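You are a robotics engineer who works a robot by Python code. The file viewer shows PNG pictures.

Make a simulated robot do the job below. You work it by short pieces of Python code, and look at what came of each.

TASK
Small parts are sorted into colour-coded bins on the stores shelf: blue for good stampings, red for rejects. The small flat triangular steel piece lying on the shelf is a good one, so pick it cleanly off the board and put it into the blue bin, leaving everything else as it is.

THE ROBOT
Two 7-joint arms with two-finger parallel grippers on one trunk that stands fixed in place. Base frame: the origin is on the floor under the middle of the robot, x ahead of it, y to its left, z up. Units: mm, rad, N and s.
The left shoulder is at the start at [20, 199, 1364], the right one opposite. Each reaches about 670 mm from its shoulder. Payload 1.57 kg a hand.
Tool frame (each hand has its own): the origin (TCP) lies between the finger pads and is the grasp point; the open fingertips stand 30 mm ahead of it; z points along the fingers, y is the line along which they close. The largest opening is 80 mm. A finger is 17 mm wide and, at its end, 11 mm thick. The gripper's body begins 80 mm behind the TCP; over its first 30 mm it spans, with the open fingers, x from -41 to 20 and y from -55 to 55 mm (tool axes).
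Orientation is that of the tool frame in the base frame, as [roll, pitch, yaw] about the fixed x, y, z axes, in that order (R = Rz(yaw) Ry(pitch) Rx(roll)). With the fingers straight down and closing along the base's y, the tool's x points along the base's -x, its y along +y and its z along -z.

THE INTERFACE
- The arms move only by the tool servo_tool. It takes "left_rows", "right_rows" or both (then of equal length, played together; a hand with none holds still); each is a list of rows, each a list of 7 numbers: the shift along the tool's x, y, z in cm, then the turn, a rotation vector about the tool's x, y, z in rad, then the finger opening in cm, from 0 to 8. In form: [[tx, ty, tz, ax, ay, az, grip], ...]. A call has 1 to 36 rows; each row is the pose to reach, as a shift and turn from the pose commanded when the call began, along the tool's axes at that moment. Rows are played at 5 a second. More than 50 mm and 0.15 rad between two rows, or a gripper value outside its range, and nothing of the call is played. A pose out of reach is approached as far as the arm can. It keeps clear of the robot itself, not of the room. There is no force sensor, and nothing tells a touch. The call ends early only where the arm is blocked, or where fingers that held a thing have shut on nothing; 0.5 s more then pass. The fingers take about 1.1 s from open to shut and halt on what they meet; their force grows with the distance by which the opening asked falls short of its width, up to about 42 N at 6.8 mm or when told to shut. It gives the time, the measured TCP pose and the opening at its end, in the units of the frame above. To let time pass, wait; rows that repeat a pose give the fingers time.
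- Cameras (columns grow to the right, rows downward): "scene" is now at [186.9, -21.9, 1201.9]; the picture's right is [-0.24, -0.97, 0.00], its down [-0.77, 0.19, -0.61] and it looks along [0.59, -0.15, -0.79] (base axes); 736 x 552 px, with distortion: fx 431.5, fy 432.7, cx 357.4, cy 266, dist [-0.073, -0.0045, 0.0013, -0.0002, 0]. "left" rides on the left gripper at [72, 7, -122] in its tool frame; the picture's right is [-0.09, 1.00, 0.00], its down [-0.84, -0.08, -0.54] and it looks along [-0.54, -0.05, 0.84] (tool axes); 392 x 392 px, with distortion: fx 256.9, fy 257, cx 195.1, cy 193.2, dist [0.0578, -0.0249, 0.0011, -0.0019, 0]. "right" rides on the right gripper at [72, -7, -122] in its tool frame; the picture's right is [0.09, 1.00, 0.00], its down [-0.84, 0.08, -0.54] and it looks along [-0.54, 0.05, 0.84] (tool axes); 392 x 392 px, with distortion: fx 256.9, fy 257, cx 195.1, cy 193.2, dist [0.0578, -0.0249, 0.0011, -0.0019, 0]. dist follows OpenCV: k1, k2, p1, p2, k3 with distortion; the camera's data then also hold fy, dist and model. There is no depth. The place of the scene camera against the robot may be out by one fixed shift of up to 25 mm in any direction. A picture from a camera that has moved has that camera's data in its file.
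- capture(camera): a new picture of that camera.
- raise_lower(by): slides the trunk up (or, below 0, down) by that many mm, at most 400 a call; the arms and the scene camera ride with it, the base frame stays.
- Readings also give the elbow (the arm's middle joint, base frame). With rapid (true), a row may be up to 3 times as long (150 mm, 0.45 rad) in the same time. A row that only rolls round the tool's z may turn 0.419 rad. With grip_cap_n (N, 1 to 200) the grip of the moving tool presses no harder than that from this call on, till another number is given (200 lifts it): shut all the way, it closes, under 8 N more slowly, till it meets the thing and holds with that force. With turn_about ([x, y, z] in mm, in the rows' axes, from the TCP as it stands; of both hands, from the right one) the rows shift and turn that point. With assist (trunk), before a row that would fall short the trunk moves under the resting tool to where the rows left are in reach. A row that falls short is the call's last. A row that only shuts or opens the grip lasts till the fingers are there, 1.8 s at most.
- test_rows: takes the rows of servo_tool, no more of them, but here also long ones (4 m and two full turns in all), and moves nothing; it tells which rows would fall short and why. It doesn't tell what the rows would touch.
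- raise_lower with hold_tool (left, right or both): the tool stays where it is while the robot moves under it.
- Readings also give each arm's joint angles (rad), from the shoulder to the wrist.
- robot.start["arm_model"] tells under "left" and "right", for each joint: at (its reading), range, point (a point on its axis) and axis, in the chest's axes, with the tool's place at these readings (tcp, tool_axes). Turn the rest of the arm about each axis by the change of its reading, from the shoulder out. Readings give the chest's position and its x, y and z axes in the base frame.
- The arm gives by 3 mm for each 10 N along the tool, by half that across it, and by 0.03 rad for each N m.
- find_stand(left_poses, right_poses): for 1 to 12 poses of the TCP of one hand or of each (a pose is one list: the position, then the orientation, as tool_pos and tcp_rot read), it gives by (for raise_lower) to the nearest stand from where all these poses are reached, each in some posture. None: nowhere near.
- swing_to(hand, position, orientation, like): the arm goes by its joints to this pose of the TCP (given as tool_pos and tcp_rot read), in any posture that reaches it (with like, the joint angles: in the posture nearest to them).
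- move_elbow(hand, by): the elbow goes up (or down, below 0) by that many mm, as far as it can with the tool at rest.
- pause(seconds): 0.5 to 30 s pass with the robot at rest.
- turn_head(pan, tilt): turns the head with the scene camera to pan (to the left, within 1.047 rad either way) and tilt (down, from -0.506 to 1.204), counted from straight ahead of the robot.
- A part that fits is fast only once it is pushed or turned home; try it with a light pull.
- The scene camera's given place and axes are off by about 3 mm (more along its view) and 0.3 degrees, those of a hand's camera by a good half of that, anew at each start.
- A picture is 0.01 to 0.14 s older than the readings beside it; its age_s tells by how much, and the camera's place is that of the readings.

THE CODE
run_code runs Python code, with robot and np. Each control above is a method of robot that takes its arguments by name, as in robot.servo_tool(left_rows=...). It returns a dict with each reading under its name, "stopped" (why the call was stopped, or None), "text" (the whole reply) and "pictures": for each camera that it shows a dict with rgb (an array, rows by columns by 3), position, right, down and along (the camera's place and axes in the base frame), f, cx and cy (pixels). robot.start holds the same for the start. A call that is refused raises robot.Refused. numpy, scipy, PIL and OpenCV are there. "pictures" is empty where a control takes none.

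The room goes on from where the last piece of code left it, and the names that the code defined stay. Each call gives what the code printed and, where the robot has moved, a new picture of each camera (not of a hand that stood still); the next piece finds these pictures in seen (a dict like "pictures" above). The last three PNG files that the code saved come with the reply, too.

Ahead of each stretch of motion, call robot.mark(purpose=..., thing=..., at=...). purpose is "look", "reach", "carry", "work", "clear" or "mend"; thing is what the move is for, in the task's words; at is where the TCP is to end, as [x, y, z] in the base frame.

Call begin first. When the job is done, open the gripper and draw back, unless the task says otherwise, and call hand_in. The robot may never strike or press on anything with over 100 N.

Request:
begin()

```text
The code runs in /workdir/runs/start0.
time: 0.0
left_tool_pos: [237.9, 39.1, 1045.3]
left_tcp_rot: [-3.141, 0.0, 3.14]
left_finger_gap: 80.0
left_joint angles: [0.621, 0.253, -1.072, 2.009, 0.737, -2.009, 1.314]
left_elbow: [170.0, 239.4, 1176.8]
right_tool_pos: [177.9, -456.8, 983.9]
right_tcp_rot: [3.141, -0.001, -3.142]
right_finger_gap: 79.8
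right_joint angles: [-0.536, 0.895, 0.456, 1.676, 0.983, -1.464, -0.194]
right_elbow: [-31.7, -391.8, 1232.9]
trunk travel left (down, up): [-739.0, 501.0]
chest position: [1.3, -0.0, 1364.6]
chest axes: [[1.0, 0.0, 0.0], [0.0, 1.0, 0.0], [0.0, 0.0, 1.0]]
head pan, tilt: [-0.246, 0.918]
at 0 s; pictures: scene, right, left
```

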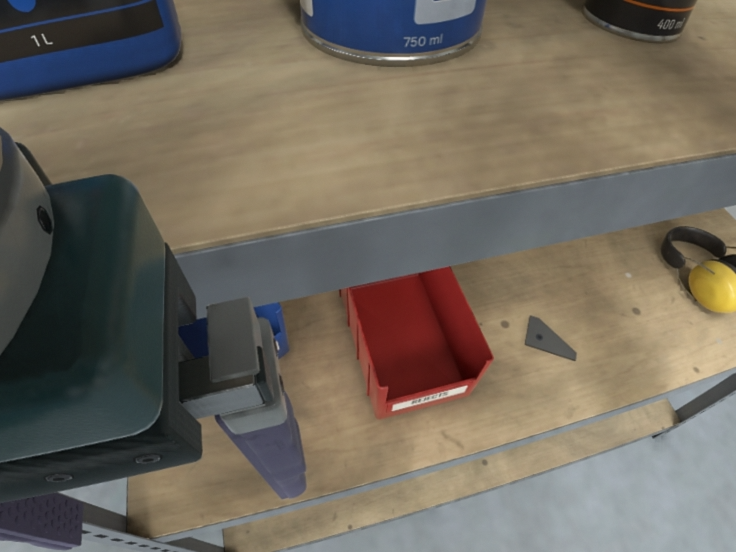

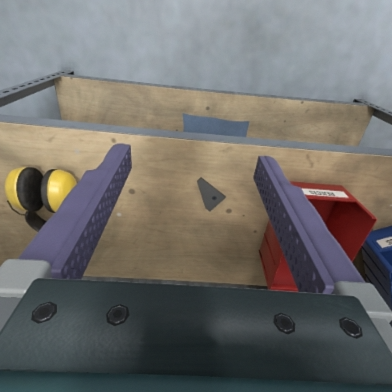

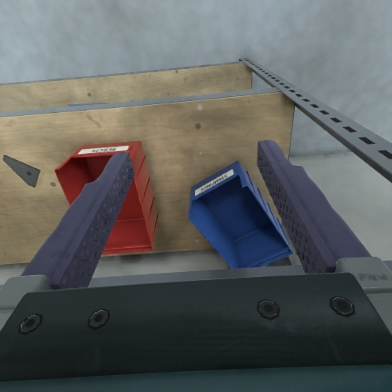

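```python
import cv2, json
from PIL import Image
s=robot.start
print(s.keys())
print(s['text'])
print(s['arm_model'])
for k,p in s['pictures'].items():
    print(k,{a:(b if a!='rgb' else b.shape) for a,b in p.items()})
    im=Image.fromarray(p['rgb']); sc=2 if k=='scene' else 3
    im.resize((im.width*sc,im.height*sc),Image.LANCZOS).save(f'{k}0.png')
```

```text
dict_keys(['stopped', 'text', 'time', 'left_tool_pos', 'left_tcp_rot', 'left_finger_gap', 'left_joint angles', 'left_elbow', 'right_tool_pos', 'right_tcp_rot', 'right_finger_gap', 'right_joint angles', 'right_elbow', 'trunk travel left (down, up)', 'chest position', 'chest axes', 'head pan, tilt', 'pictures', 'arm_model'])
time: 0.0
left_tool_pos: [237.9, 39.1, 1045.3]
left_tcp_rot: [-3.141, 0.0, 3.14]
left_finger_gap: 80.0
left_joint angles: [0.621, 0.253, -1.072, 2.009, 0.737, -2.009, 1.314]
left_elbow: [170.0, 239.4, 1176.8]
right_tool_pos: [177.9, -456.8, 983.9]
right_tcp_rot: [3.141, -0.001, -3.142]
right_finger_gap: 79.8
right_joint angles: [-0.536, 0.895, 0.456, 1.676, 0.983, -1.464, -0.194]
right_elbow: [-31.7, -391.8, 1232.9]
trunk travel left (down, up): [-739.0, 501.0]
chest position: [1.3, -0.0, 1364.6]
chest axes: [[1.0, 0.0, 0.0], [0.0, 1.0, 0.0], [0.0, 0.0, 1.0]]
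head pan, tilt: [-0.246, 0.918]
{'left': {'at': [0.62169, 0.2536, -1.07181, 2.00818, 0.7374, -2.00835, 1.31423], 'range': [[-1.15192, 2.96706], [-0.40143, 2.56563], [-2.56563, 2.56563], [0.03491, 2.51327], [-2.86234, 2.86234], [-2.00713, 2.00713], [-3.00197, 3.00197]], 'point': [[20.0, 137.8, 0.0], [20.0, 198.9, 0.0], [60.5, 216.9, -56.5], [168.4, 236.7, -185.6], [203.8, 171.3, -173.3], [238.3, 39.7, -109.7], [238.3, 39.7, -164.7]], 'axis': [[0.0, -1.0, 0.0], [0.8129, 0.0, 0.5824], [-0.5637, -0.2509, 0.7869], [-0.6439, -0.4633, -0.6089], [-0.2298, 0.8762, -0.4236], [-0.9673, -0.2536, 0.0002], [0.0002, -0.0001, 1.0]], 'slides': [False, False, False, False, False, False, False], 'tcp': [238.2, 39.8, -319.7], 'tool_axes': [[-1.0, 0.0001, 0.0002], [0.0001, 1.0, 0.0001], [-0.0002, 0.0001, -1.0]]}, 'right': {'at': [-0.53547, 0.895, 0.45501, 1.67621, 0.98227, -1.46485, -0.19356], 'range': [[-1.15192, 2.96706], [-0.40143, 2.56563], [-2.56563, 2.56563], [0.03491, 2.51327], [-2.86234, 2.86234], [-2.00713, 2.00713], [-3.00197, 3.00197]], 'point': [[20.0, -137.8, 0.0], [20.0, -198.9, 0.0], [-2.9, -254.9, -38.6], [-31.5, -392.8, -133.0], [31.7, -427.4, -154.9], [178.2, -456.1, -170.8], [178.2, -456.1, -225.8]], 'axis': [[0.0, -1.0, 0.0], [-0.8601, 0.0, 0.5102], [-0.3191, -0.7802, -0.538], [-0.0204, -0.5619, 0.8269], [0.9758, -0.1913, -0.1059], [-0.1924, -0.9813, -0.0002], [-0.0001, 0.0003, -1.0]], 'slides': [False, False, False, False, False, False, False], 'tcp': [178.2, -456.0, -380.8], 'tool_axes': [[-1.0, 0.0, 0.0001], [0.0, 1.0, 0.0003], [-0.0001, 0.0003, -1.0]]}}
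scene {'position': array([ 186.9,  -21.9, 1201.9]), 'right': array([-0.2434, -0.9699,  0.    ]), 'down': array([-0.7702,  0.1933, -0.6078]), 'along': array([ 0.5895, -0.1479, -0.7941]), 'f': 431.5, 'cx': 357.4, 'cy': 266.0, 'fy': 432.7, 'dist': array([-0.073 , -0.0045,  0.0013, -0.0002,  0.    ]), 'model': 'radial', 'age_s': 0.023, 'rgb': (552, 736, 3)}
right {'position': array([ 105.4, -461.3, 1105.2]), 'right': array([-9.320e-02,  9.957e-01,  4.000e-04]), 'down': array([0.8359, 0.078 , 0.5433]), 'along': array([ 0.541 ,  0.0509, -0.8395]), 'f': 256.9, 'cx': 195.1, 'cy': 193.2, 'fy': 257.0, 'dist': array([ 0.0578, -0.0249,  0.0011, -0.0019,  0.    ]), 'model': 'radial', 'age_s': 0.035, 'rgb': (392, 392, 3)}
left {'position': array([ 166.5,   44.9, 1165.8]), 'right': array([9.180e-02, 9.957e-01, 3.000e-04]), 'down': array([ 0.8374, -0.0774,  0.541 ]), 'along': array([ 0.5387, -0.0495, -0.841 ]), 'f': 256.9, 'cx': 195.1, 'cy': 193.2, 'fy': 257.0, 'dist': array([ 0.0578, -0.0249,  0.0011, -0.0019,  0.    ]), 'model': 'radial', 'age_s': 0.021, 'rgb': (392, 392, 3)}
at 0 s; pictures: scene0.png, right0.png, left0.png
```

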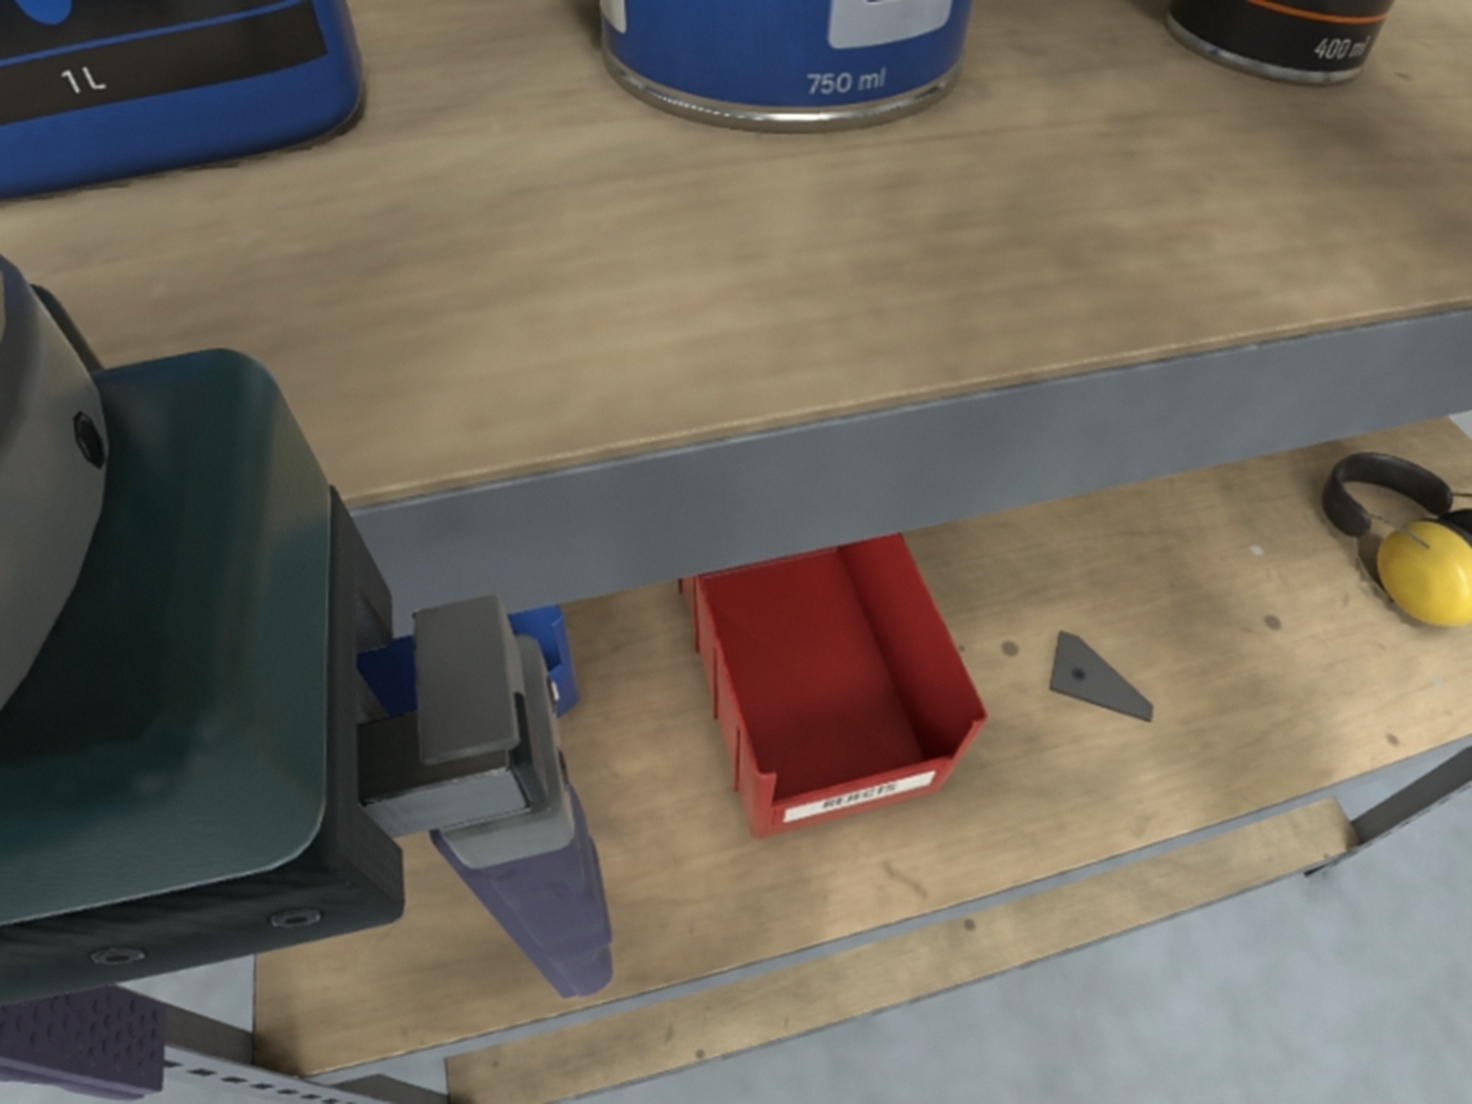

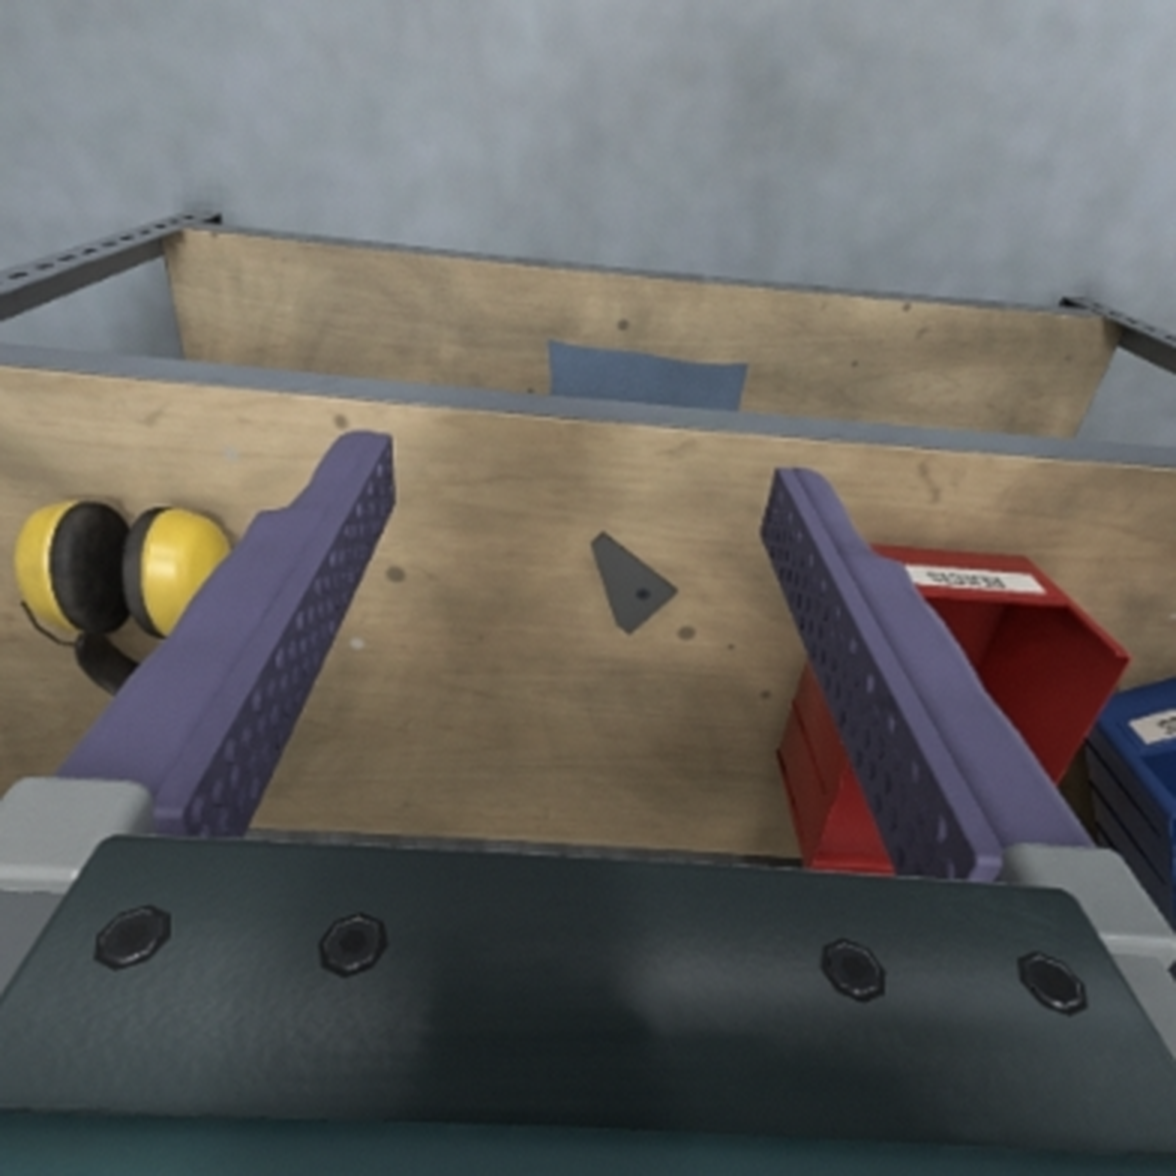

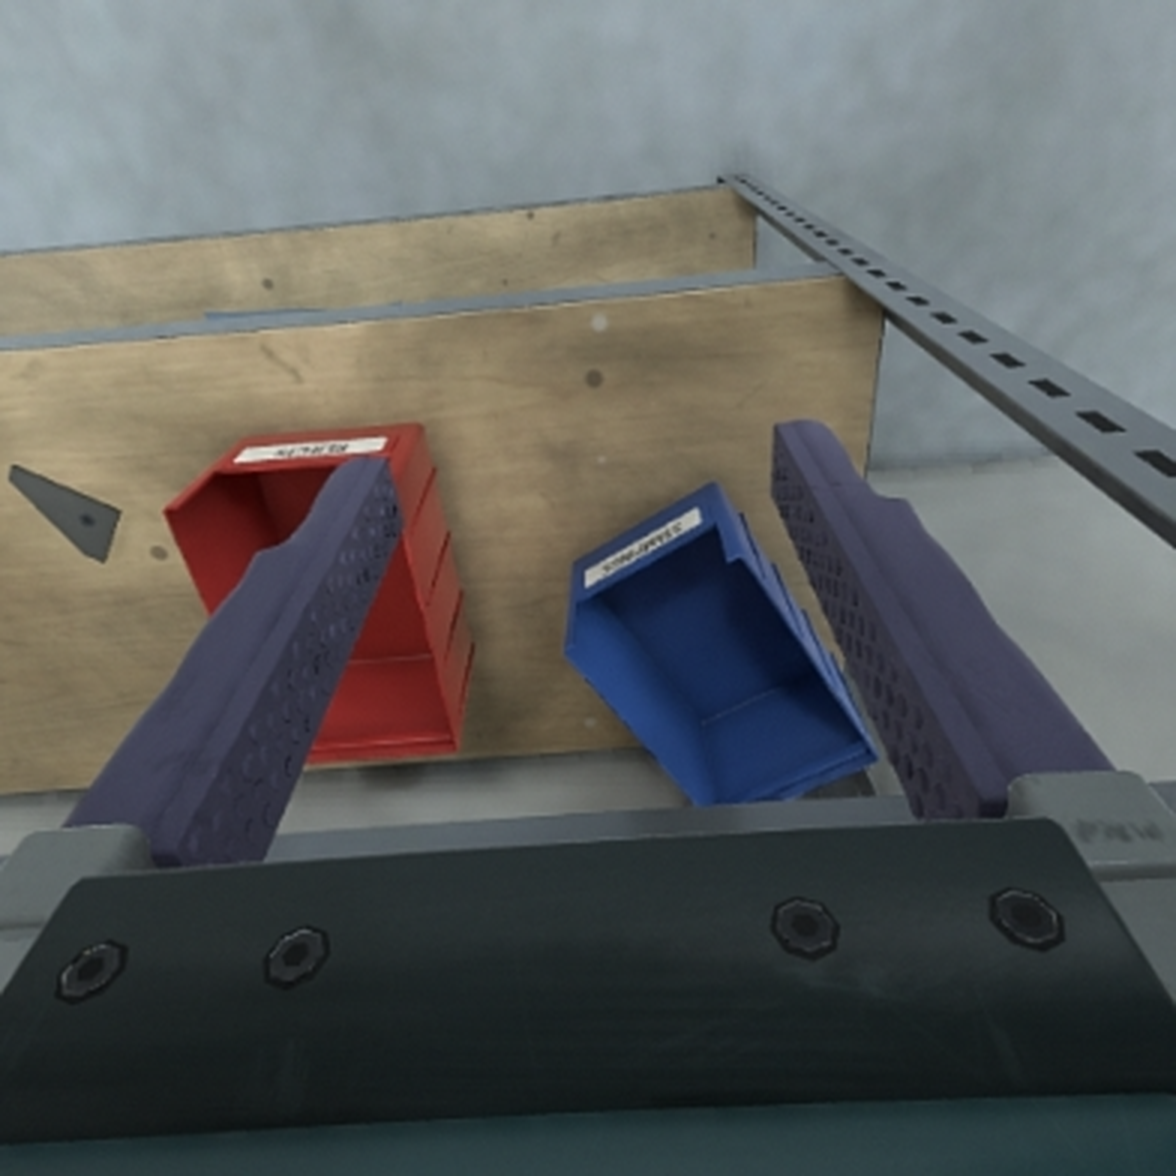

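```python
from scipy.spatial.transform import Rotation as Rot
P0=s['pictures']
def Kof(p): return np.array([[p['f'],0,p['cx']],[0,p['fy'],p['cy']],[0,0,1.]])
def ray(p,uv):
    x=cv2.undistortPoints(np.array([[uv]],float),Kof(p),np.array(p['dist']))[0,0]
    d=x[0]*np.array(p['right'])+x[1]*np.array(p['down'])+np.array(p['along'])
    return np.array(p['position'],float),d/np.linalg.norm(d)
def proj(p,X):
    X=np.atleast_2d(X).astype(float)
    Rm=np.array([p['right'],p['down'],p['along']])
    c=(X-p['position'])@Rm.T
    return cv2.projectPoints(c,np.zeros(3),np.zeros(3),Kof(p),np.array(p['dist']))[0][:,0]
def tri(rs):
    A=np.zeros((3,3));b=np.zeros(3)
    for o,d in rs:
        M=np.eye(3)-np.outer(d,d);A+=M;b+=M@o
    X=np.linalg.solve(A,b)
    return X.round(1),[round(float(np.linalg.norm(np.cross(X-o,d))),1) for o,d in rs]
def onz(p,uv,z):
    o,d=ray(p,uv);return (o+d*(z-o[2])/d[2]).round(1)
def onx(p,uv,x):
    o,d=ray(p,uv);return (o+d*(x-o[0])/d[0]).round(1)
def U(uv,sc): return ((uv[0]+.5)/sc-.5,(uv[1]+.5)/sc-.5)
F={'hole':((1078,674),(643,594),(87,520)),'A':((1051,689),(678,591),(121,511)),'B1':((1060,631),(629,633),(105,562)),'B2':((1077,634),(617,624),(85,555)),'C1':((1153,706),(591,542),(10,478)),'C2':((1151,720),(603,531),(13,464)),'knot':((1010,648),(686,633),(158,553)),'red_top':((987,715),None,(165,511))}
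for k,(a,b,c) in F.items():
    r=[ray(P0[n],U(x,sc)) for n,x,sc in (('scene',a,2),('right',b,3),('left',c,3)) if x]
    print(k,tri(r),tri(r[-2:]))
def crop(p,box,sc,name):
    im=Image.fromarray(p['rgb']).crop(box); im.resize((im.width*sc,im.height*sc),Image.BICUBIC).save(name)
crop(P0['scene'],(490,290,610,390),8,'c1.png')
crop(P0['right'],(180,165,240,225),14,'c2.png')
```

```text
hole (array([ 432.5, -383.6,  601.1]), [6.5, 5.5, 2.2]) (array([ 433.6, -385.3,  604.2]), [2.5, 2.5])
A (array([ 427.7, -356.3,  599. ]), [6.5, 6.1, 1.1]) (array([ 430. , -357.8,  600.9]), [2.9, 2.9])
B1 (array([ 473.8, -389.5,  597.9]), [6.2, 5.3, 1.6]) (array([ 475.3, -391. ,  600.3]), [2.4, 2.4])
B2 (array([ 465.2, -400.7,  599.9]), [5.3, 4.5, 2.2]) (array([ 465.6, -402.1,  602.9]), [2.2, 2.2])
C1 (array([ 392.3, -428.9,  597.9]), [5.4, 4.5, 1.5]) (array([ 393.7, -430.1,  600.1]), [2.0, 2.0])
C2 (array([ 381.7, -420.8,  598. ]), [5.1, 4.7, 1.6]) (array([ 382.8, -422. ,  600.3]), [2.4, 2.4])
knot (array([ 470. , -342.9,  596.9]), [6.5, 5.5, 2.2]) (array([ 471.1, -344.7,  599.9]), [2.5, 2.5])
red_top (array([ 357.1, -222.8,  754.1]), [1.5, 1.5]) (array([ 357.1, -222.8,  754.1]), [1.5, 1.5])
at 0 s; pictures: c1.png, c2.png
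```

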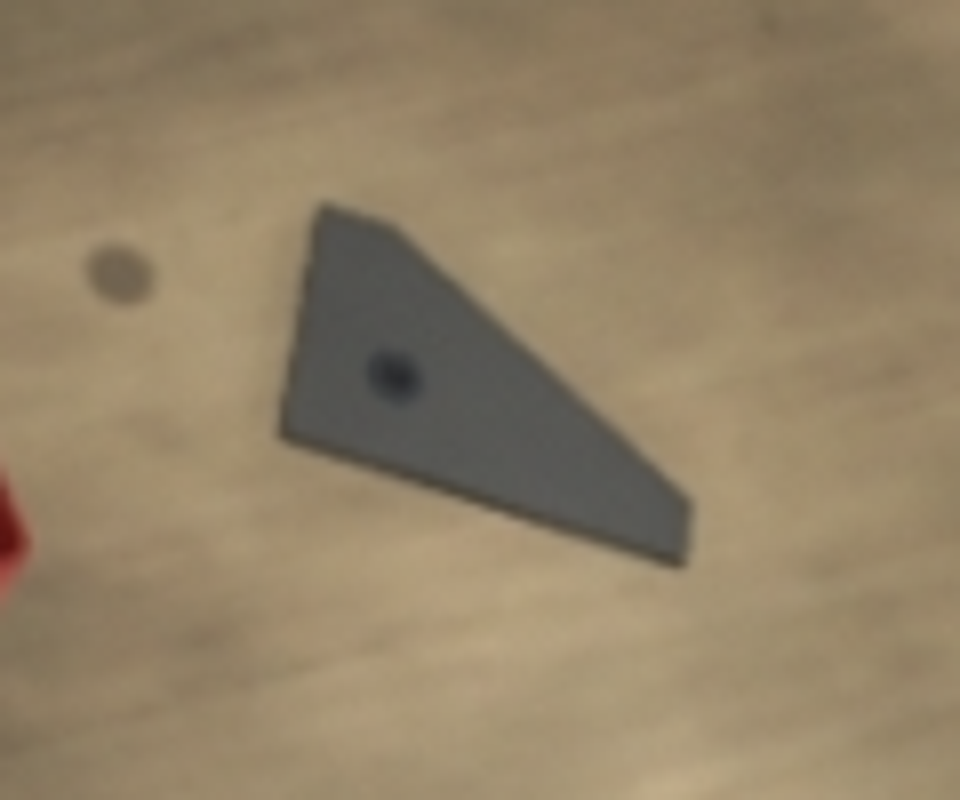

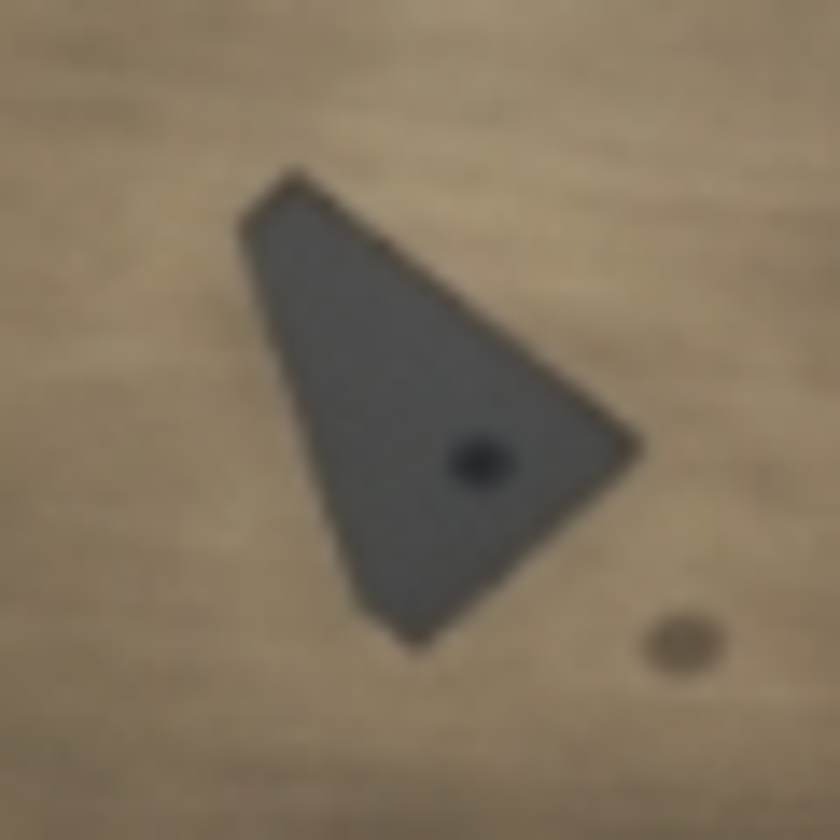

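```python
S,R_,L=P0['scene'],P0['right'],P0['left']
print('front edge lower board')
for uv in [(0,366),(400,404),(800,442),(1176,472)]: print('R',onz(R_,U(uv,3),599))
for uv in [(0,352),(400,319),(840,276),(884,320),(868,470)]: print('L',onz(L,U(uv,3),599))
for uv in [(300,1077),(800,945),(1200,815),(1470,735)]: print('S',onz(S,U(uv,2),599))
print('back edge')
for uv in [(250,828),(800,858)]: print('R',onz(R_,U(uv,3),599))
for uv in [(0,795),(600,748)]: print('L',onz(L,U(uv,3),599))
for x in (280,290,300,310):
    print('upper at x',x,[onx(S,U(uv,2),x) for uv in [(360,510),(900,405),(1470,308),(520,612),(900,533),(1460,412)]], [onx(L,U(uv,3),x) for uv in [(300,827),(880,796)]])
crop(L,(170,145,310,285),8,'c1.png')
crop(S,(170,280,310,380),8,'c2.png')
crop(R_,(250,170,392,312),8,'c3.png')
```

```text
front edge lower board
R [ 301.8 -823.1  599. ]
R [ 301.4 -569.4  599. ]
R [ 303.  -292.7  599. ]
R [302.1 -25.8 599. ]
L [ 296.6 -388.3  599. ]
L [ 296.7 -100.   599. ]
L [296.4 209.4 599. ]
L [329.4 243.1 599. ]
L [445.9 244.6 599. ]
S [289.2 215.8 599. ]
S [ 293.2 -105.6  599. ]
S [ 300.7 -412.   599. ]
S [ 292.7 -668.2  599. ]
back edge
R [ 745.  -727.4  599. ]
R [ 742.3 -185.3  599. ]
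L [ 734.2 -611.1  599. ]
L [731.4   6.9 599. ]
upper at x 280 [array([ 280. ,   11. , 1100.1]), array([ 280. ,  -77. , 1101.3]), array([ 280. , -203. , 1101.4]), array([ 280. ,   -7.3, 1064. ]), array([ 280. ,  -83.7, 1064.1]), array([ 280. , -230.5, 1065.7])] [array([ 280. ,  -19.8, 1066.8]), array([ 280. ,   87.9, 1068.3])]
upper at x 290 [array([ 290. ,   14.5, 1089.2]), array([ 290. ,  -82.9, 1090.5]), array([ 290. , -222.5, 1090.6]), array([ 290. ,   -5.7, 1049.2]), array([ 290. ,  -90.3, 1049.3]), array([ 290., -253., 1051.])] [array([ 290. ,  -25.5, 1058. ]), array([ 290. ,   91.7, 1059.7])]
upper at x 300 [array([ 300. ,   18.1, 1078.2]), array([ 300. ,  -88.8, 1079.6]), array([ 300. , -241.9, 1079.8]), array([ 300. ,   -4.1, 1034.3]), array([ 300. ,  -96.9, 1034.5]), array([ 300. , -275.4, 1036.4])] [array([ 300. ,  -31.2, 1049.3]), array([ 300. ,   95.5, 1051.1])]
upper at x 310 [array([ 310. ,   21.6, 1067.3]), array([ 310. ,  -94.7, 1068.8]), array([ 310. , -261.4, 1069. ]), array([ 310. ,   -2.5, 1019.5]), array([ 310. , -103.6, 1019.7]), array([ 310. , -297.8, 1021.8])] [array([ 310. ,  -36.9, 1040.6]), array([ 310. ,   99.3, 1042.5])]
at 0 s; pictures: c1.png, c2.png, c3.png
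```

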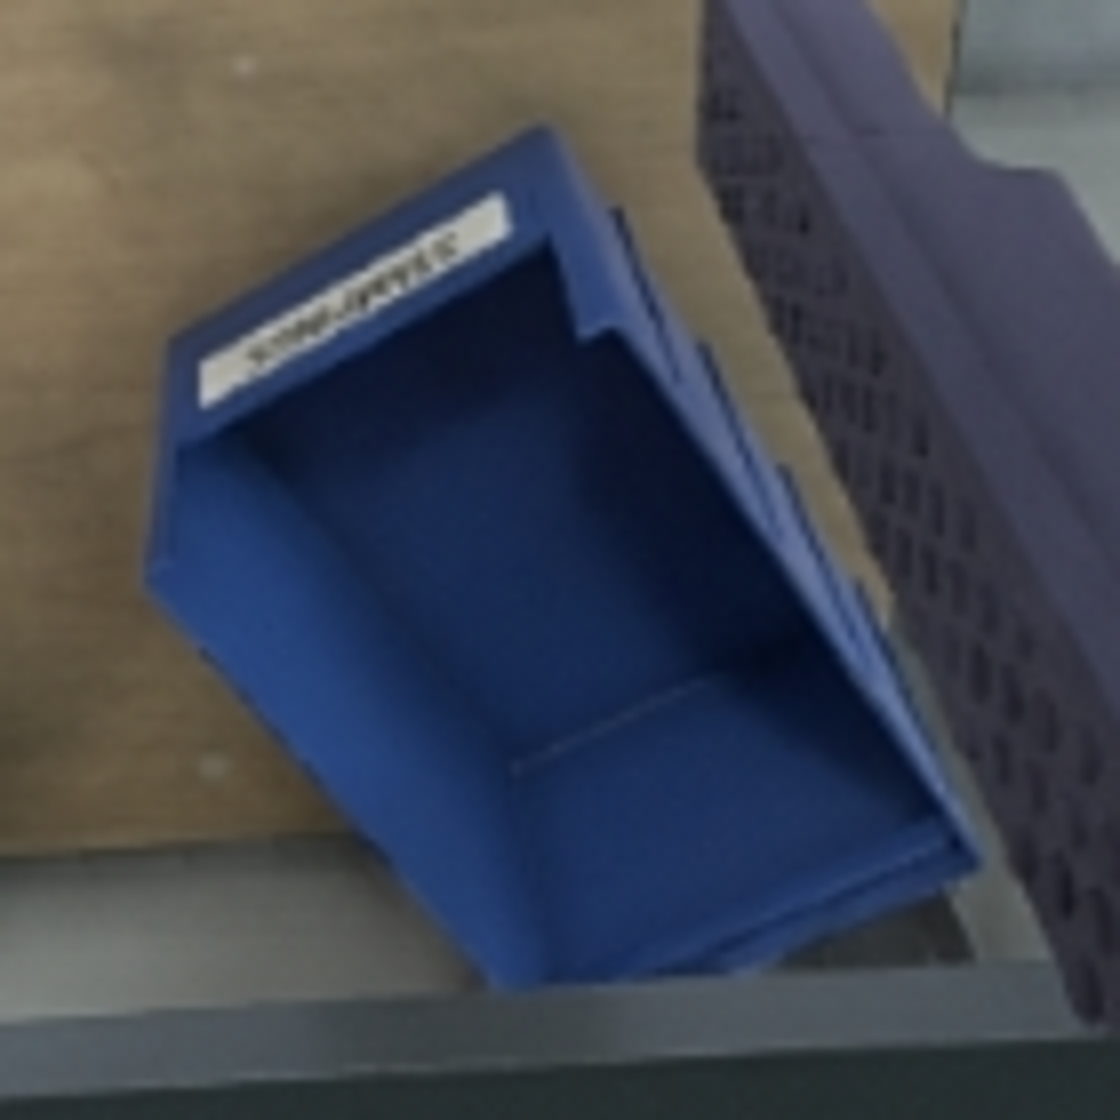

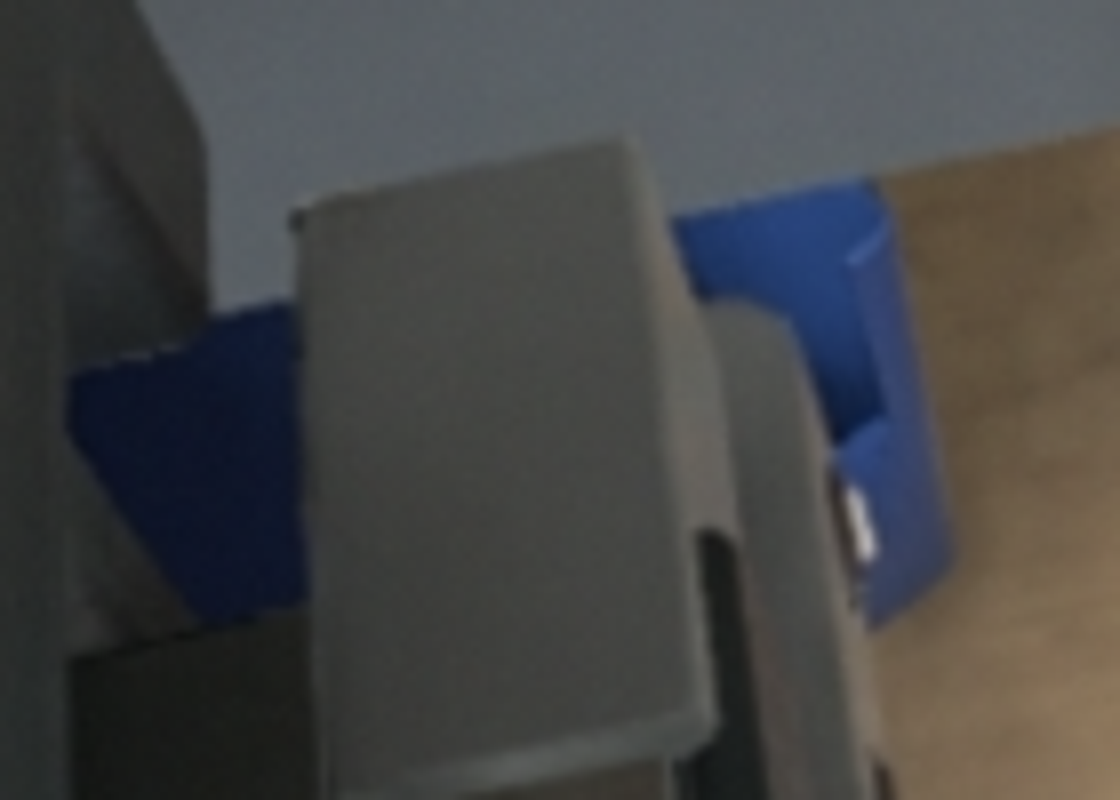

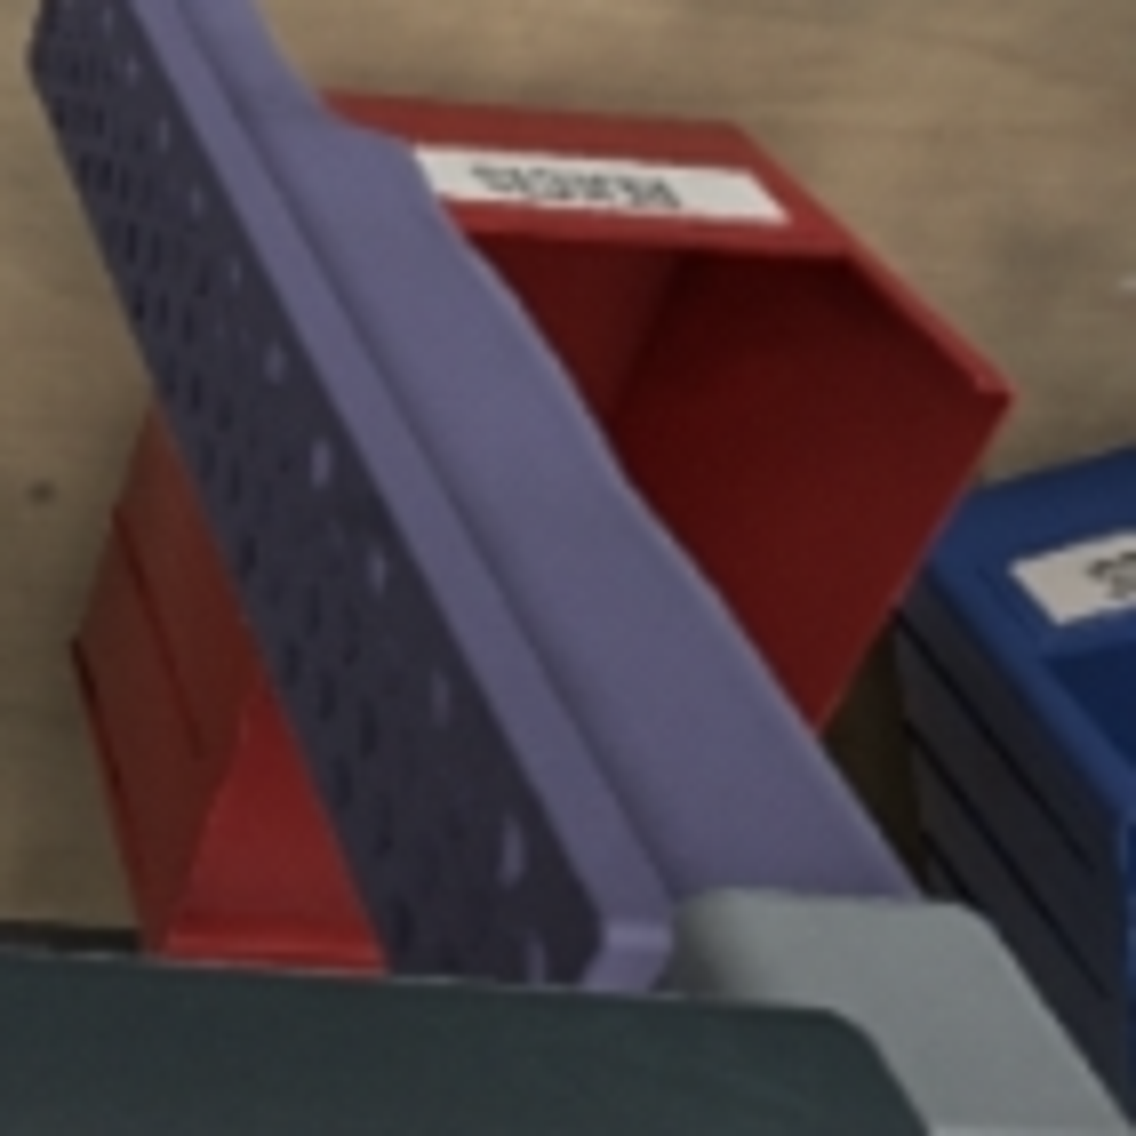

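```python
def C(o,uv,sc): return (o[0]+(uv[0]+.5)/sc-.5,o[1]+(uv[1]+.5)/sc-.5)
lo=(170,145);ro=(250,170);so=(170,280)
print('blue top FR',tri([ray(L,C(lo,(145,582),8)),ray(R_,C(ro,(1125,815),8))]))
print('blue lip R',tri([ray(L,C(lo,(178,450),8)),ray(R_,C(ro,(1040,655),8))]))
print('blue label',tri([ray(L,C(lo,(200,368),8)),ray(R_,C(ro,(1010,568),8))]))
print('blue bottom',onz(L,C(lo,(550,125),8),599),onz(L,C(lo,(168,340),8),599),onz(L,C(lo,(515,772),8),602))
for z in (720,730,740):
    print(z,'blue top',[onz(L,C(lo,uv,8),z) for uv in [(145,582),(612,322),(982,868)]])
    print(z,'red top',onz(L,U((165,511),3),z),onz(R_,C(ro,(1015,400),8),z),onz(L,U((460,750),3),z),onz(R_,C(ro,(150,950),8),z))
print('red bottom',onz(L,U((424,424),3),599),onz(L,U((243,436),3),599),onz(R_,C(ro,(735,122),8),599))
for k,(a,b,c) in F.items():
    if b: print(k,onz(R_,U(b,3),602))
```

```text
blue top FR (array([510.9,  -3. , 723. ]), [0.1, 0.1])
blue lip R (array([506.3,   5.9, 668.1]), [0.4, 0.4])
blue label (array([499.3,  12.9, 637.2]), [1.6, 1.6])
blue bottom [444.6 124.4 599. ] [509.7   1.6 599. ] [705.5 110.6 602. ]
720 blue top [array([513.2,  -3.3, 720. ]), array([441.5, 123. , 720. ]), array([643.5, 235.6, 720. ])]
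720 red top [ 374.4 -244.5  720. ] [380.3 -93.8 720. ] [602.3 -96.1 720. ] [ 598.8 -244.5  720. ]
730 blue top [array([505.4,  -2.2, 730. ]), array([435.3, 121.2, 730. ]), array([632.8, 231.3, 730. ])]
730 red top [ 369.7 -238.   730. ] [ 373.1 -103.4  730. ] [592.6 -92.9 730. ] [ 586.  -250.1  730. ]
740 blue top [array([497.6,  -1.1, 740. ]), array([429.1, 119.5, 740. ]), array([622.1, 227. , 740. ])]
740 red top [ 365.1 -231.5  740. ] [ 366.  -112.9  740. ] [582.8 -89.8 740. ] [ 573.1 -255.8  740. ]
red bottom [375.3 -99.6 599. ] [ 373.1 -239.6  599. ] [ 377.9 -101.9  599. ]
hole [ 438.  -385.2  602. ]
A [ 432.7 -358.3  602. ]
B1 [ 477.  -391.5  602. ]
B2 [ 468.9 -402.2  602. ]
C1 [ 394.9 -430.5  602. ]
C2 [ 384.6 -422.5  602. ]
knot [ 472.6 -345.4  602. ]
at 0 s; pictures: none, as the robot has not moved
```

```python
R0=np.diag([-1.,1,-1])
def Rt(yaw,tilt):  # degrees; fingers lean outward along yaw
    return Rot.from_euler('z',yaw,degrees=True).as_matrix()@Rot.from_euler('y',-tilt,degrees=True).as_matrix()@R0
def pose(p,Rm): return [float(v) for v in p]+[float(v) for v in Rot.from_matrix(Rm).as_euler('xyz')]
print(Rt(53,25))
G=np.array([450.6,-380.5,602])
for yaw,t in [(53,0),(53,10),(53,15),(53,20),(53,25),(53,30),(48,15),(48,20),(48,25),(21,10)]:
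    Rm=Rt(yaw,t); p=G-30*Rm[:,2]
    r=robot.find_stand(right_poses=[pose(p,Rm)])
    W=p-210*Rm[:,2]
    print(yaw,t,np.hypot(W[0]-21,W[1]+199).round(),W[2].round(),r['text'])
O=np.array([476,60,602.]);a=np.array([.874,.485,0]);b=np.array([-.485,.874,0])
for sd,t in [(70,35),(80,35),(80,40),(90,40),(100,45),(110,45)]:
    Rm=Rt(29,t); p=O+sd*a+[0,0,20]-30*Rm[:,2]
    r=robot.find_stand(right_poses=[pose(p,Rm)])
    W=p-210*Rm[:,2]
    print(sd,t,np.hypot(W[0]-21,W[1]+199).round(),W[2].round(),r['text'])
```

```text
[[-0.54542964 -0.79863551  0.25433802]
 [-0.72380958  0.60181502  0.33751795]
 [-0.42261826  0.         -0.90630779]]
53 0 466.0 842.0 by: None
53 10 458.0 838.0 by: None
53 15 455.0 834.0 by: None
53 20 453.0 828.0 by: None
53 25 452.0 820.0 by: None
53 30 452.0 810.0 by: None
48 15 450.0 834.0 by: None
48 20 446.0 828.0 by: None
48 25 444.0 820.0 by: None
21 10 437.0 838.0 by: -500.0
70 35 456.0 819.0 by: None
80 35 466.0 819.0 by: None
80 40 449.0 806.0 by: None
90 40 459.0 806.0 by: None
100 45 454.0 792.0 by: None
110 45 464.0 792.0 by: None
at 0 s; pictures: scene
```

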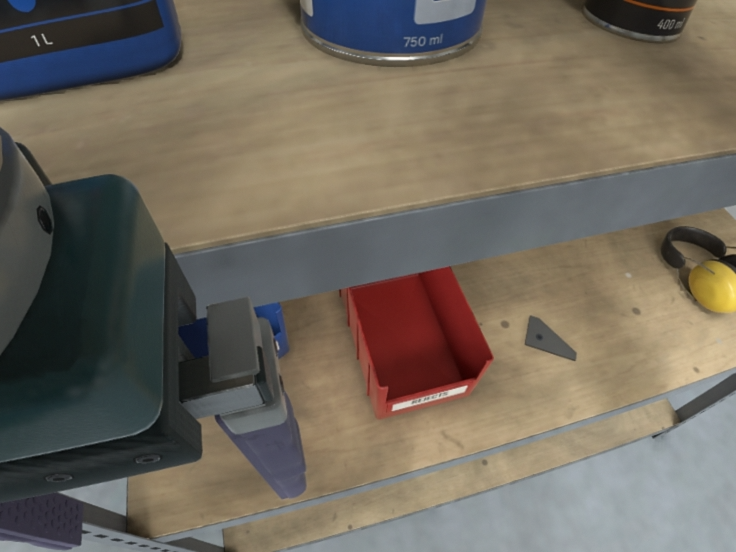

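```python
from scipy.optimize import least_squares
AM=s['arm_model']
def fk(hand,q,full=False):
    m=AM[hand]; Rm=np.eye(3); t=np.zeros(3); pts=[]
    for i in range(7):
        ax=np.array(m['axis'][i]);ax/=np.linalg.norm(ax);pt=np.array(m['point'][i])
        pts.append(Rm@pt+t)
        Ri=Rot.from_rotvec(ax*(q[i]-m['at'][i])).as_matrix()
        t=Rm@(pt-Ri@pt)+t; Rm=Rm@Ri
    p=Rm@np.array(m['tcp'])+t; Ro=Rm@np.array(m['tool_axes']).T
    return (p,Ro,np.array(pts)) if full else (p,Ro)
for q4 in (0.035,0.2,0.3,0.4,0.5,0.6,0.7,0.8,1.0):
    q=np.array(AM['right']['at']);q[3]=q4
    p,Ro,pts=fk('right',q,True); print(q4,np.linalg.norm(pts[5]-pts[1]).round(1))
def maxs(t,yaw,h=20,bb=0):
    Rm=Rt(yaw,t);best=None
    for sd in range(30,190,5):
        p=O+sd*a+bb*b+[0,0,h]-30*Rm[:,2]
        r=robot.find_stand(right_poses=[pose(p,Rm)])
        if r['by'] is None:
            if best: break
            continue
        W=p-210*Rm[:,2];best=(sd,r['by'],np.hypot(W[0]-21,W[1]+199).round(),W[2].round())
    return best
import time;t0=time.time()
for t in (35,45,55): print(t,maxs(t,29),time.time()-t0)
```

```text
0.035 460.9
0.2 462.9
0.3 462.7
0.4 461.3
0.5 458.7
0.6 455.0
0.7 450.1
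0.8 444.2
1.0 428.9
35 (50, -500.0, np.float64(436.0), np.float64(819.0)) 0.3226323127746582
45 (80, -600.0, np.float64(434.0), np.float64(792.0)) 0.9383864402770996
55 (110, -600.0, np.float64(437.0), np.float64(760.0)) 1.961906909942627
at 0 s; pictures: scene
```

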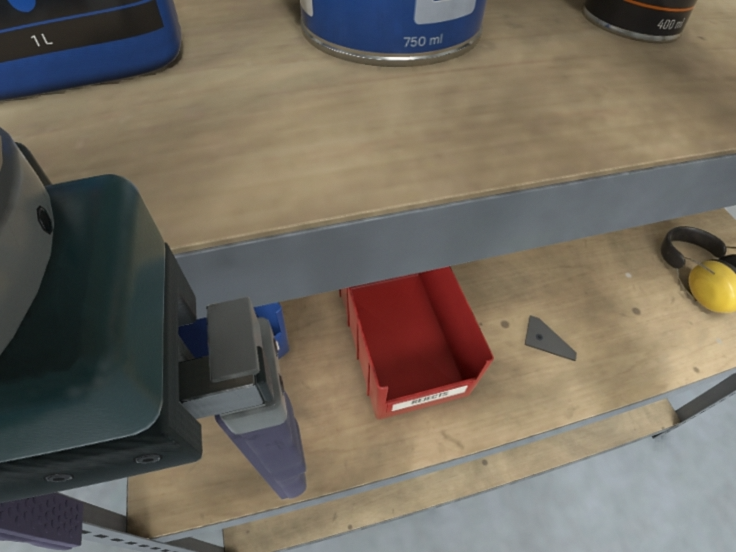

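```python
st=dict(s)
def cur(hand,st_=None):
    st_=st_ or st
    return np.array(st_[hand+'_tool_pos'],float),Rot.from_euler('xyz',st_[hand+'_tcp_rot']).as_matrix()
def row(p0,R0_,p,Rm,g):
    return [float(v) for v in R0_.T@(p-p0)/10]+[float(v) for v in Rot.from_matrix(R0_.T@Rm).as_rotvec()]+[float(g)]
p0,Rc=cur('right')
Sh=np.array([21.3,-198.9,1364.6])
for ang,yaw,t in [(-32,53,20),(29,29,40)]:
  for D in (435,442,446,450,454,458,462):
    Rm=Rt(yaw,t);W=Sh+D*np.array([np.cos(np.radians(ang)),np.sin(np.radians(ang)),0]);p=W+210*Rm[:,2]
    mid=Sh+np.array([400,-50,0])+210*Rm[:,2]
    pl,Rl=cur('left')
    lr=row(pl,Rl,np.array([170,330,1000.]),Rl,8)
    r=robot.test_rows(right_rows=[row(p0,Rc,mid,Rm,8),row(p0,Rc,p,Rm,8)],left_rows=[lr,lr])
    print(ang,D,r['text'])
print(r.keys())
```

```text
-32 435 every row is in reach
-32 442 every row is in reach
-32 446 every row is in reach
-32 450 every row is in reach
-32 454 every row is in reach
-32 458 every row is in reach
-32 462 every row is in reach
29 435 every row is in reach
29 442 every row is in reach
29 446 every row is in reach
29 450 every row is in reach
29 454 every row is in reach
29 458 every row is in reach
29 462 right hand would fall short: row 2 (row 2: joint 2 at its end (1 is at the shoulder); short by 6.0 mm and 0.0 rad; another posture of the arm reaches the last pose; with assist the robot looks for a place from which the rows are in reach)
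dict_keys(['stopped', 'text', 'right hand would fall short', 'pictures'])
at 0 s; pictures: scene
```

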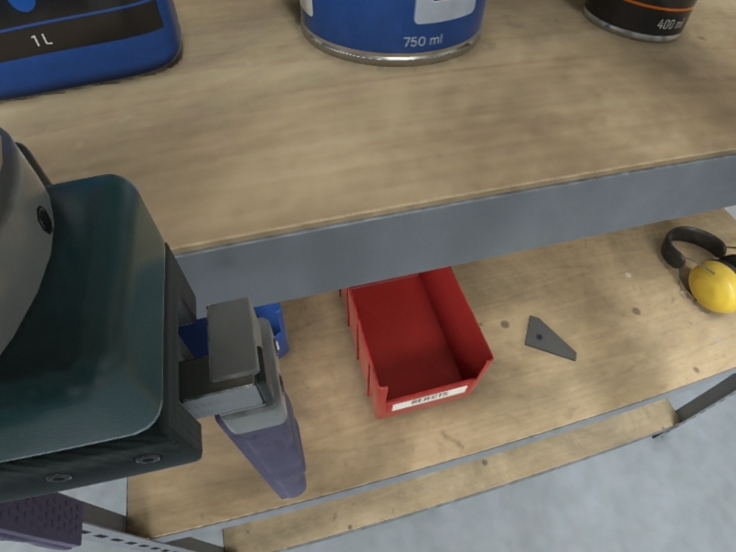

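```python
dz=np.array([0,0,535.])
pl,Rl=cur('left')
Lpark=np.array([185,275,1005.])
lr=row(pl,Rl,Lpark,Rl,8)
def tcp(T,Rm): return np.array(T,float)-30*Rm[:,2]
way=[(p0-dz,Rc),(np.array([178,-457,700.]),Rc)]
for T,yaw,t in [(G+[-10,-12,55],53,25),(G,53,25),(G+[-20,0,150],45,35),([430,-170,775],35,45),([490,40,775],29,45),(O+98*a+[0,0,110],29,45),(O+90*a+[0,0,22],29,42)]:
    Rm=Rt(yaw,t);way.append((tcp(T,Rm),Rm))
rr=[row(p0,Rc,p+dz,Rm,8) for p,Rm in way]
print(robot.test_rows(right_rows=rr,left_rows=[lr]*len(rr))['text'])
for p,Rm in way:
    W=p-210*Rm[:,2];print(p.round(),W.round(),np.linalg.norm(W+dz-Sh).round())
```

```text
right hand would fall short: row 3, 4, 5, 6, 7, 8, 9 (row 3: the arm would meet the robot's body; short by 76.0 mm and 0.279 rad; another posture of the arm reaches the last pose; with assist the robot looks for a place from which the rows are in reach)
[ 178. -457.  449.] [ 178. -457.  659.] 347.0
[ 178. -457.  700.] [ 178. -457.  910.] 313.0
[ 433. -403.  684.] [ 380. -474.  875.] 454.0
[ 443. -391.  629.] [ 390. -462.  820.] 452.0
[ 418. -393.  777.] [ 333. -478.  949.] 435.0
[ 413. -182.  796.] [ 291. -267.  945.] 301.0
[471.  30. 796.] [342. -42. 945.] 375.0
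[543.  97. 733.] [413.  25. 882.] 454.0
[537.  94. 646.] [414.  26. 802.] 453.0
at 0 s; pictures: scene
```

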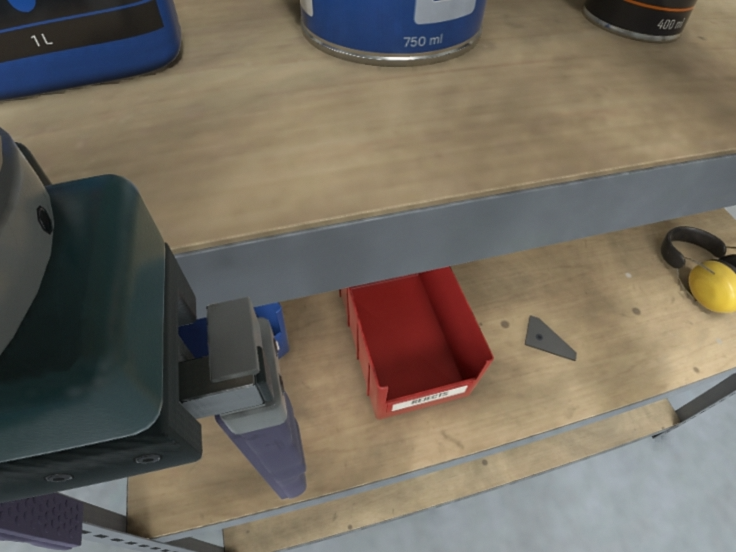

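```python
def testvar(pre):
    w=pre+way[2:]
    rr=[row(p0,Rc,np.array(p,float)+dz,Rm,8) for p,Rm in w]
    print(robot.test_rows(right_rows=rr,left_rows=[lr]*len(rr))['text'])
testvar([])
for xy,yaw,t in [((225,-440),53,0),((235,-400),53,0),((235,-420),53,10),((235,-440),53,25),((235,-380),30,0),((230,-500),53,0),((230,-500),53,20)]:
    Rm=Rt(yaw,t);print(xy,yaw,t)
    testvar([(np.array([*xy,984])-dz,Rm),([*xy,690],Rm)])
```

```text
right hand would fall short: row 4, 5, 6, 7 (row 4: the arm would meet the robot's body; short by 95.0 mm and 0.122 rad; another posture of the arm reaches the last pose; with assist the robot looks for a place from which the rows are in reach)
(225, -440) 53 0
right hand would fall short: row 5, 6, 7, 8, 9 (row 5: the arm would meet the robot's body; short by 88.0 mm and 0.122 rad; another posture of the arm reaches the last pose; with assist the robot looks for a place from which the rows are in reach)
(235, -400) 53 0
right hand would fall short: row 2, 3, 4, 5, 6, 7, 8, 9 (row 2: the arm would meet the robot's body; short by 17.0 mm and 0.0 rad; another posture of the arm reaches the last pose; with assist the robot looks for a place from which the rows are in reach)
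(235, -420) 53 10
right hand would fall short: row 3, 4, 5, 6, 7, 8, 9 (row 3: the arm would meet the robot's body; short by 112.0 mm and 0.157 rad; another posture of the arm reaches the last pose; with assist the robot looks for a place from which the rows are in reach)
(235, -440) 53 25
right hand would fall short: row 3, 4, 5, 6, 7, 8, 9 (row 3: the arm would meet the robot's body; short by 91.0 mm and 0.0 rad; another posture of the arm reaches the last pose; with assist the robot looks for a place from which the rows are in reach)
(235, -380) 30 0
right hand would fall short: row 2, 6, 7, 8, 9 (row 2: the arm would meet the robot's body; short by 30.0 mm and 0.0 rad; another posture of the arm reaches the last pose; with assist the robot looks for a place from which the rows are in reach)
(230, -500) 53 0
right hand would fall short: row 5, 6, 7, 8, 9 (row 5: the arm would meet the robot's body; short by 87.0 mm and 0.122 rad; another posture of the arm reaches the last pose; with assist the robot looks for a place from which the rows are in reach)
(230, -500) 53 20
right hand would fall short: row 3, 4, 5, 6, 7, 8, 9 (row 3: the arm would meet the robot's body; short by 113.0 mm and 0.035 rad; another posture of the arm reaches the last pose; with assist the robot looks for a place from which the rows are in reach)
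at 0 s; pictures: scene
```

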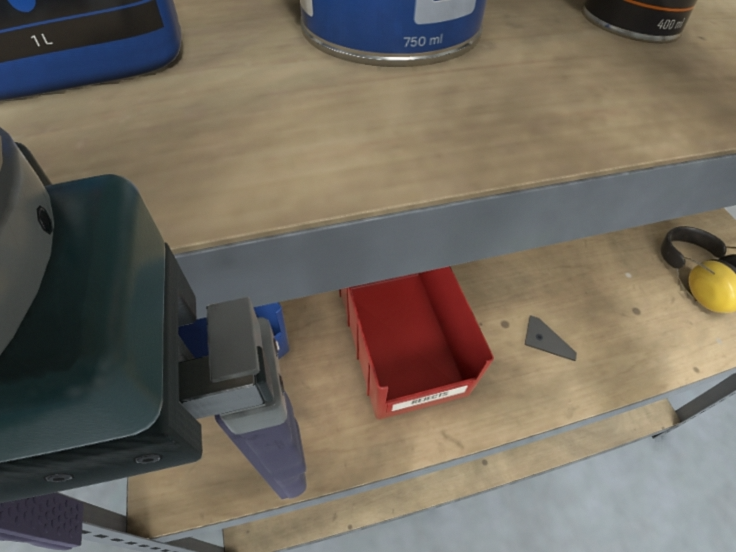

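```python
def mk(lst):
    return [(tcp(T,Rt(y,t)),Rt(y,t)) for T,y,t in lst]
def testw(w):
    rr=[row(p0,Rc,np.array(p,float)+dz,Rm,8) for p,Rm in w]
    print(robot.test_rows(right_rows=rr,left_rows=[lr]*len(rr))['text'])
    print([int(np.linalg.norm(np.array(p)-210*Rm[:,2]+dz-Sh)) for p,Rm in w])
pre=[(np.array([225,-460,984])-dz,Rt(53,0)),([225,-460,690],Rt(53,0))]
gr=mk([(G+[-10,-12,55],53,25),(G,53,25)])
end=mk([(O+98*a+[0,0,110],29,45),(O+90*a+[0,0,22],29,42)])
for mid in [[(G+[-5,0,140],48,35),([520,-190,765],35,45),([540,40,765],29,45)],
            [(G+[-5,0,140],48,35),([560,-190,765],35,45),([550,40,765],29,45)],
            [(G+[20,0,140],30,45),([560,-190,765],20,55),([560,40,765],29,55)]]:
    testw(pre+gr+mk(mid)+end)
    testw(gr+mk(mid)+end)
```

```text
right hand would fall short: row 5, 6, 7, 8 (row 5: the arm would meet the robot's body; short by 70.0 mm and 0.105 rad; another posture of the arm reaches the last pose; with assist the robot looks for a place from which the rows are in reach)
[372, 338, 453, 452, 450, 385, 415, 454, 453]
every row is in reach
[453, 452, 450, 385, 415, 454, 453]
right hand would fall short: row 5, 6 (row 5: the arm would meet the robot's body; short by 70.0 mm and 0.105 rad; another posture of the arm reaches the last pose; with assist the robot looks for a place from which the rows are in reach)
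[372, 338, 453, 452, 450, 422, 424, 454, 453]
every row is in reach
[453, 452, 450, 422, 424, 454, 453]
right hand would fall short: row 5, 7 (row 5: the arm would meet the robot's body; short by 66.0 mm and 0.279 rad; another posture of the arm reaches the last pose; with assist the robot looks for a place from which the rows are in reach)
[372, 338, 453, 452, 411, 366, 400, 454, 453]
every row is in reach
[453, 452, 411, 366, 400, 454, 453]
at 0 s; pictures: scene
```

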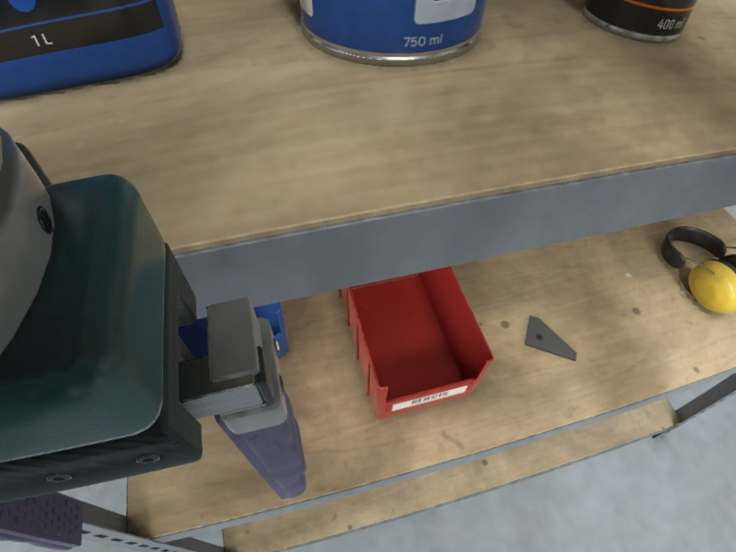

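```python
ride=290
Rg=Rt(53,25)
mid=[(G+[-5,0,140],48,35),([520,-190,765],35,45),([540,40,765],29,45)]
for T in ([375,-385,690],[385,-385,690],[365,-380,690]):
    p1=tcp(T,Rg)
    pre=[(p1+[0,0,ride]-dz,Rg),(p1,Rg)]
    testw(pre+gr+mk(mid)+end)
```

```text
every row is in reach
[430, 403, 453, 452, 450, 385, 415, 454, 453]
every row is in reach
[436, 411, 453, 452, 450, 385, 415, 454, 453]
every row is in reach
[420, 393, 453, 452, 450, 385, 415, 454, 453]
at 0 s; pictures: scene
```

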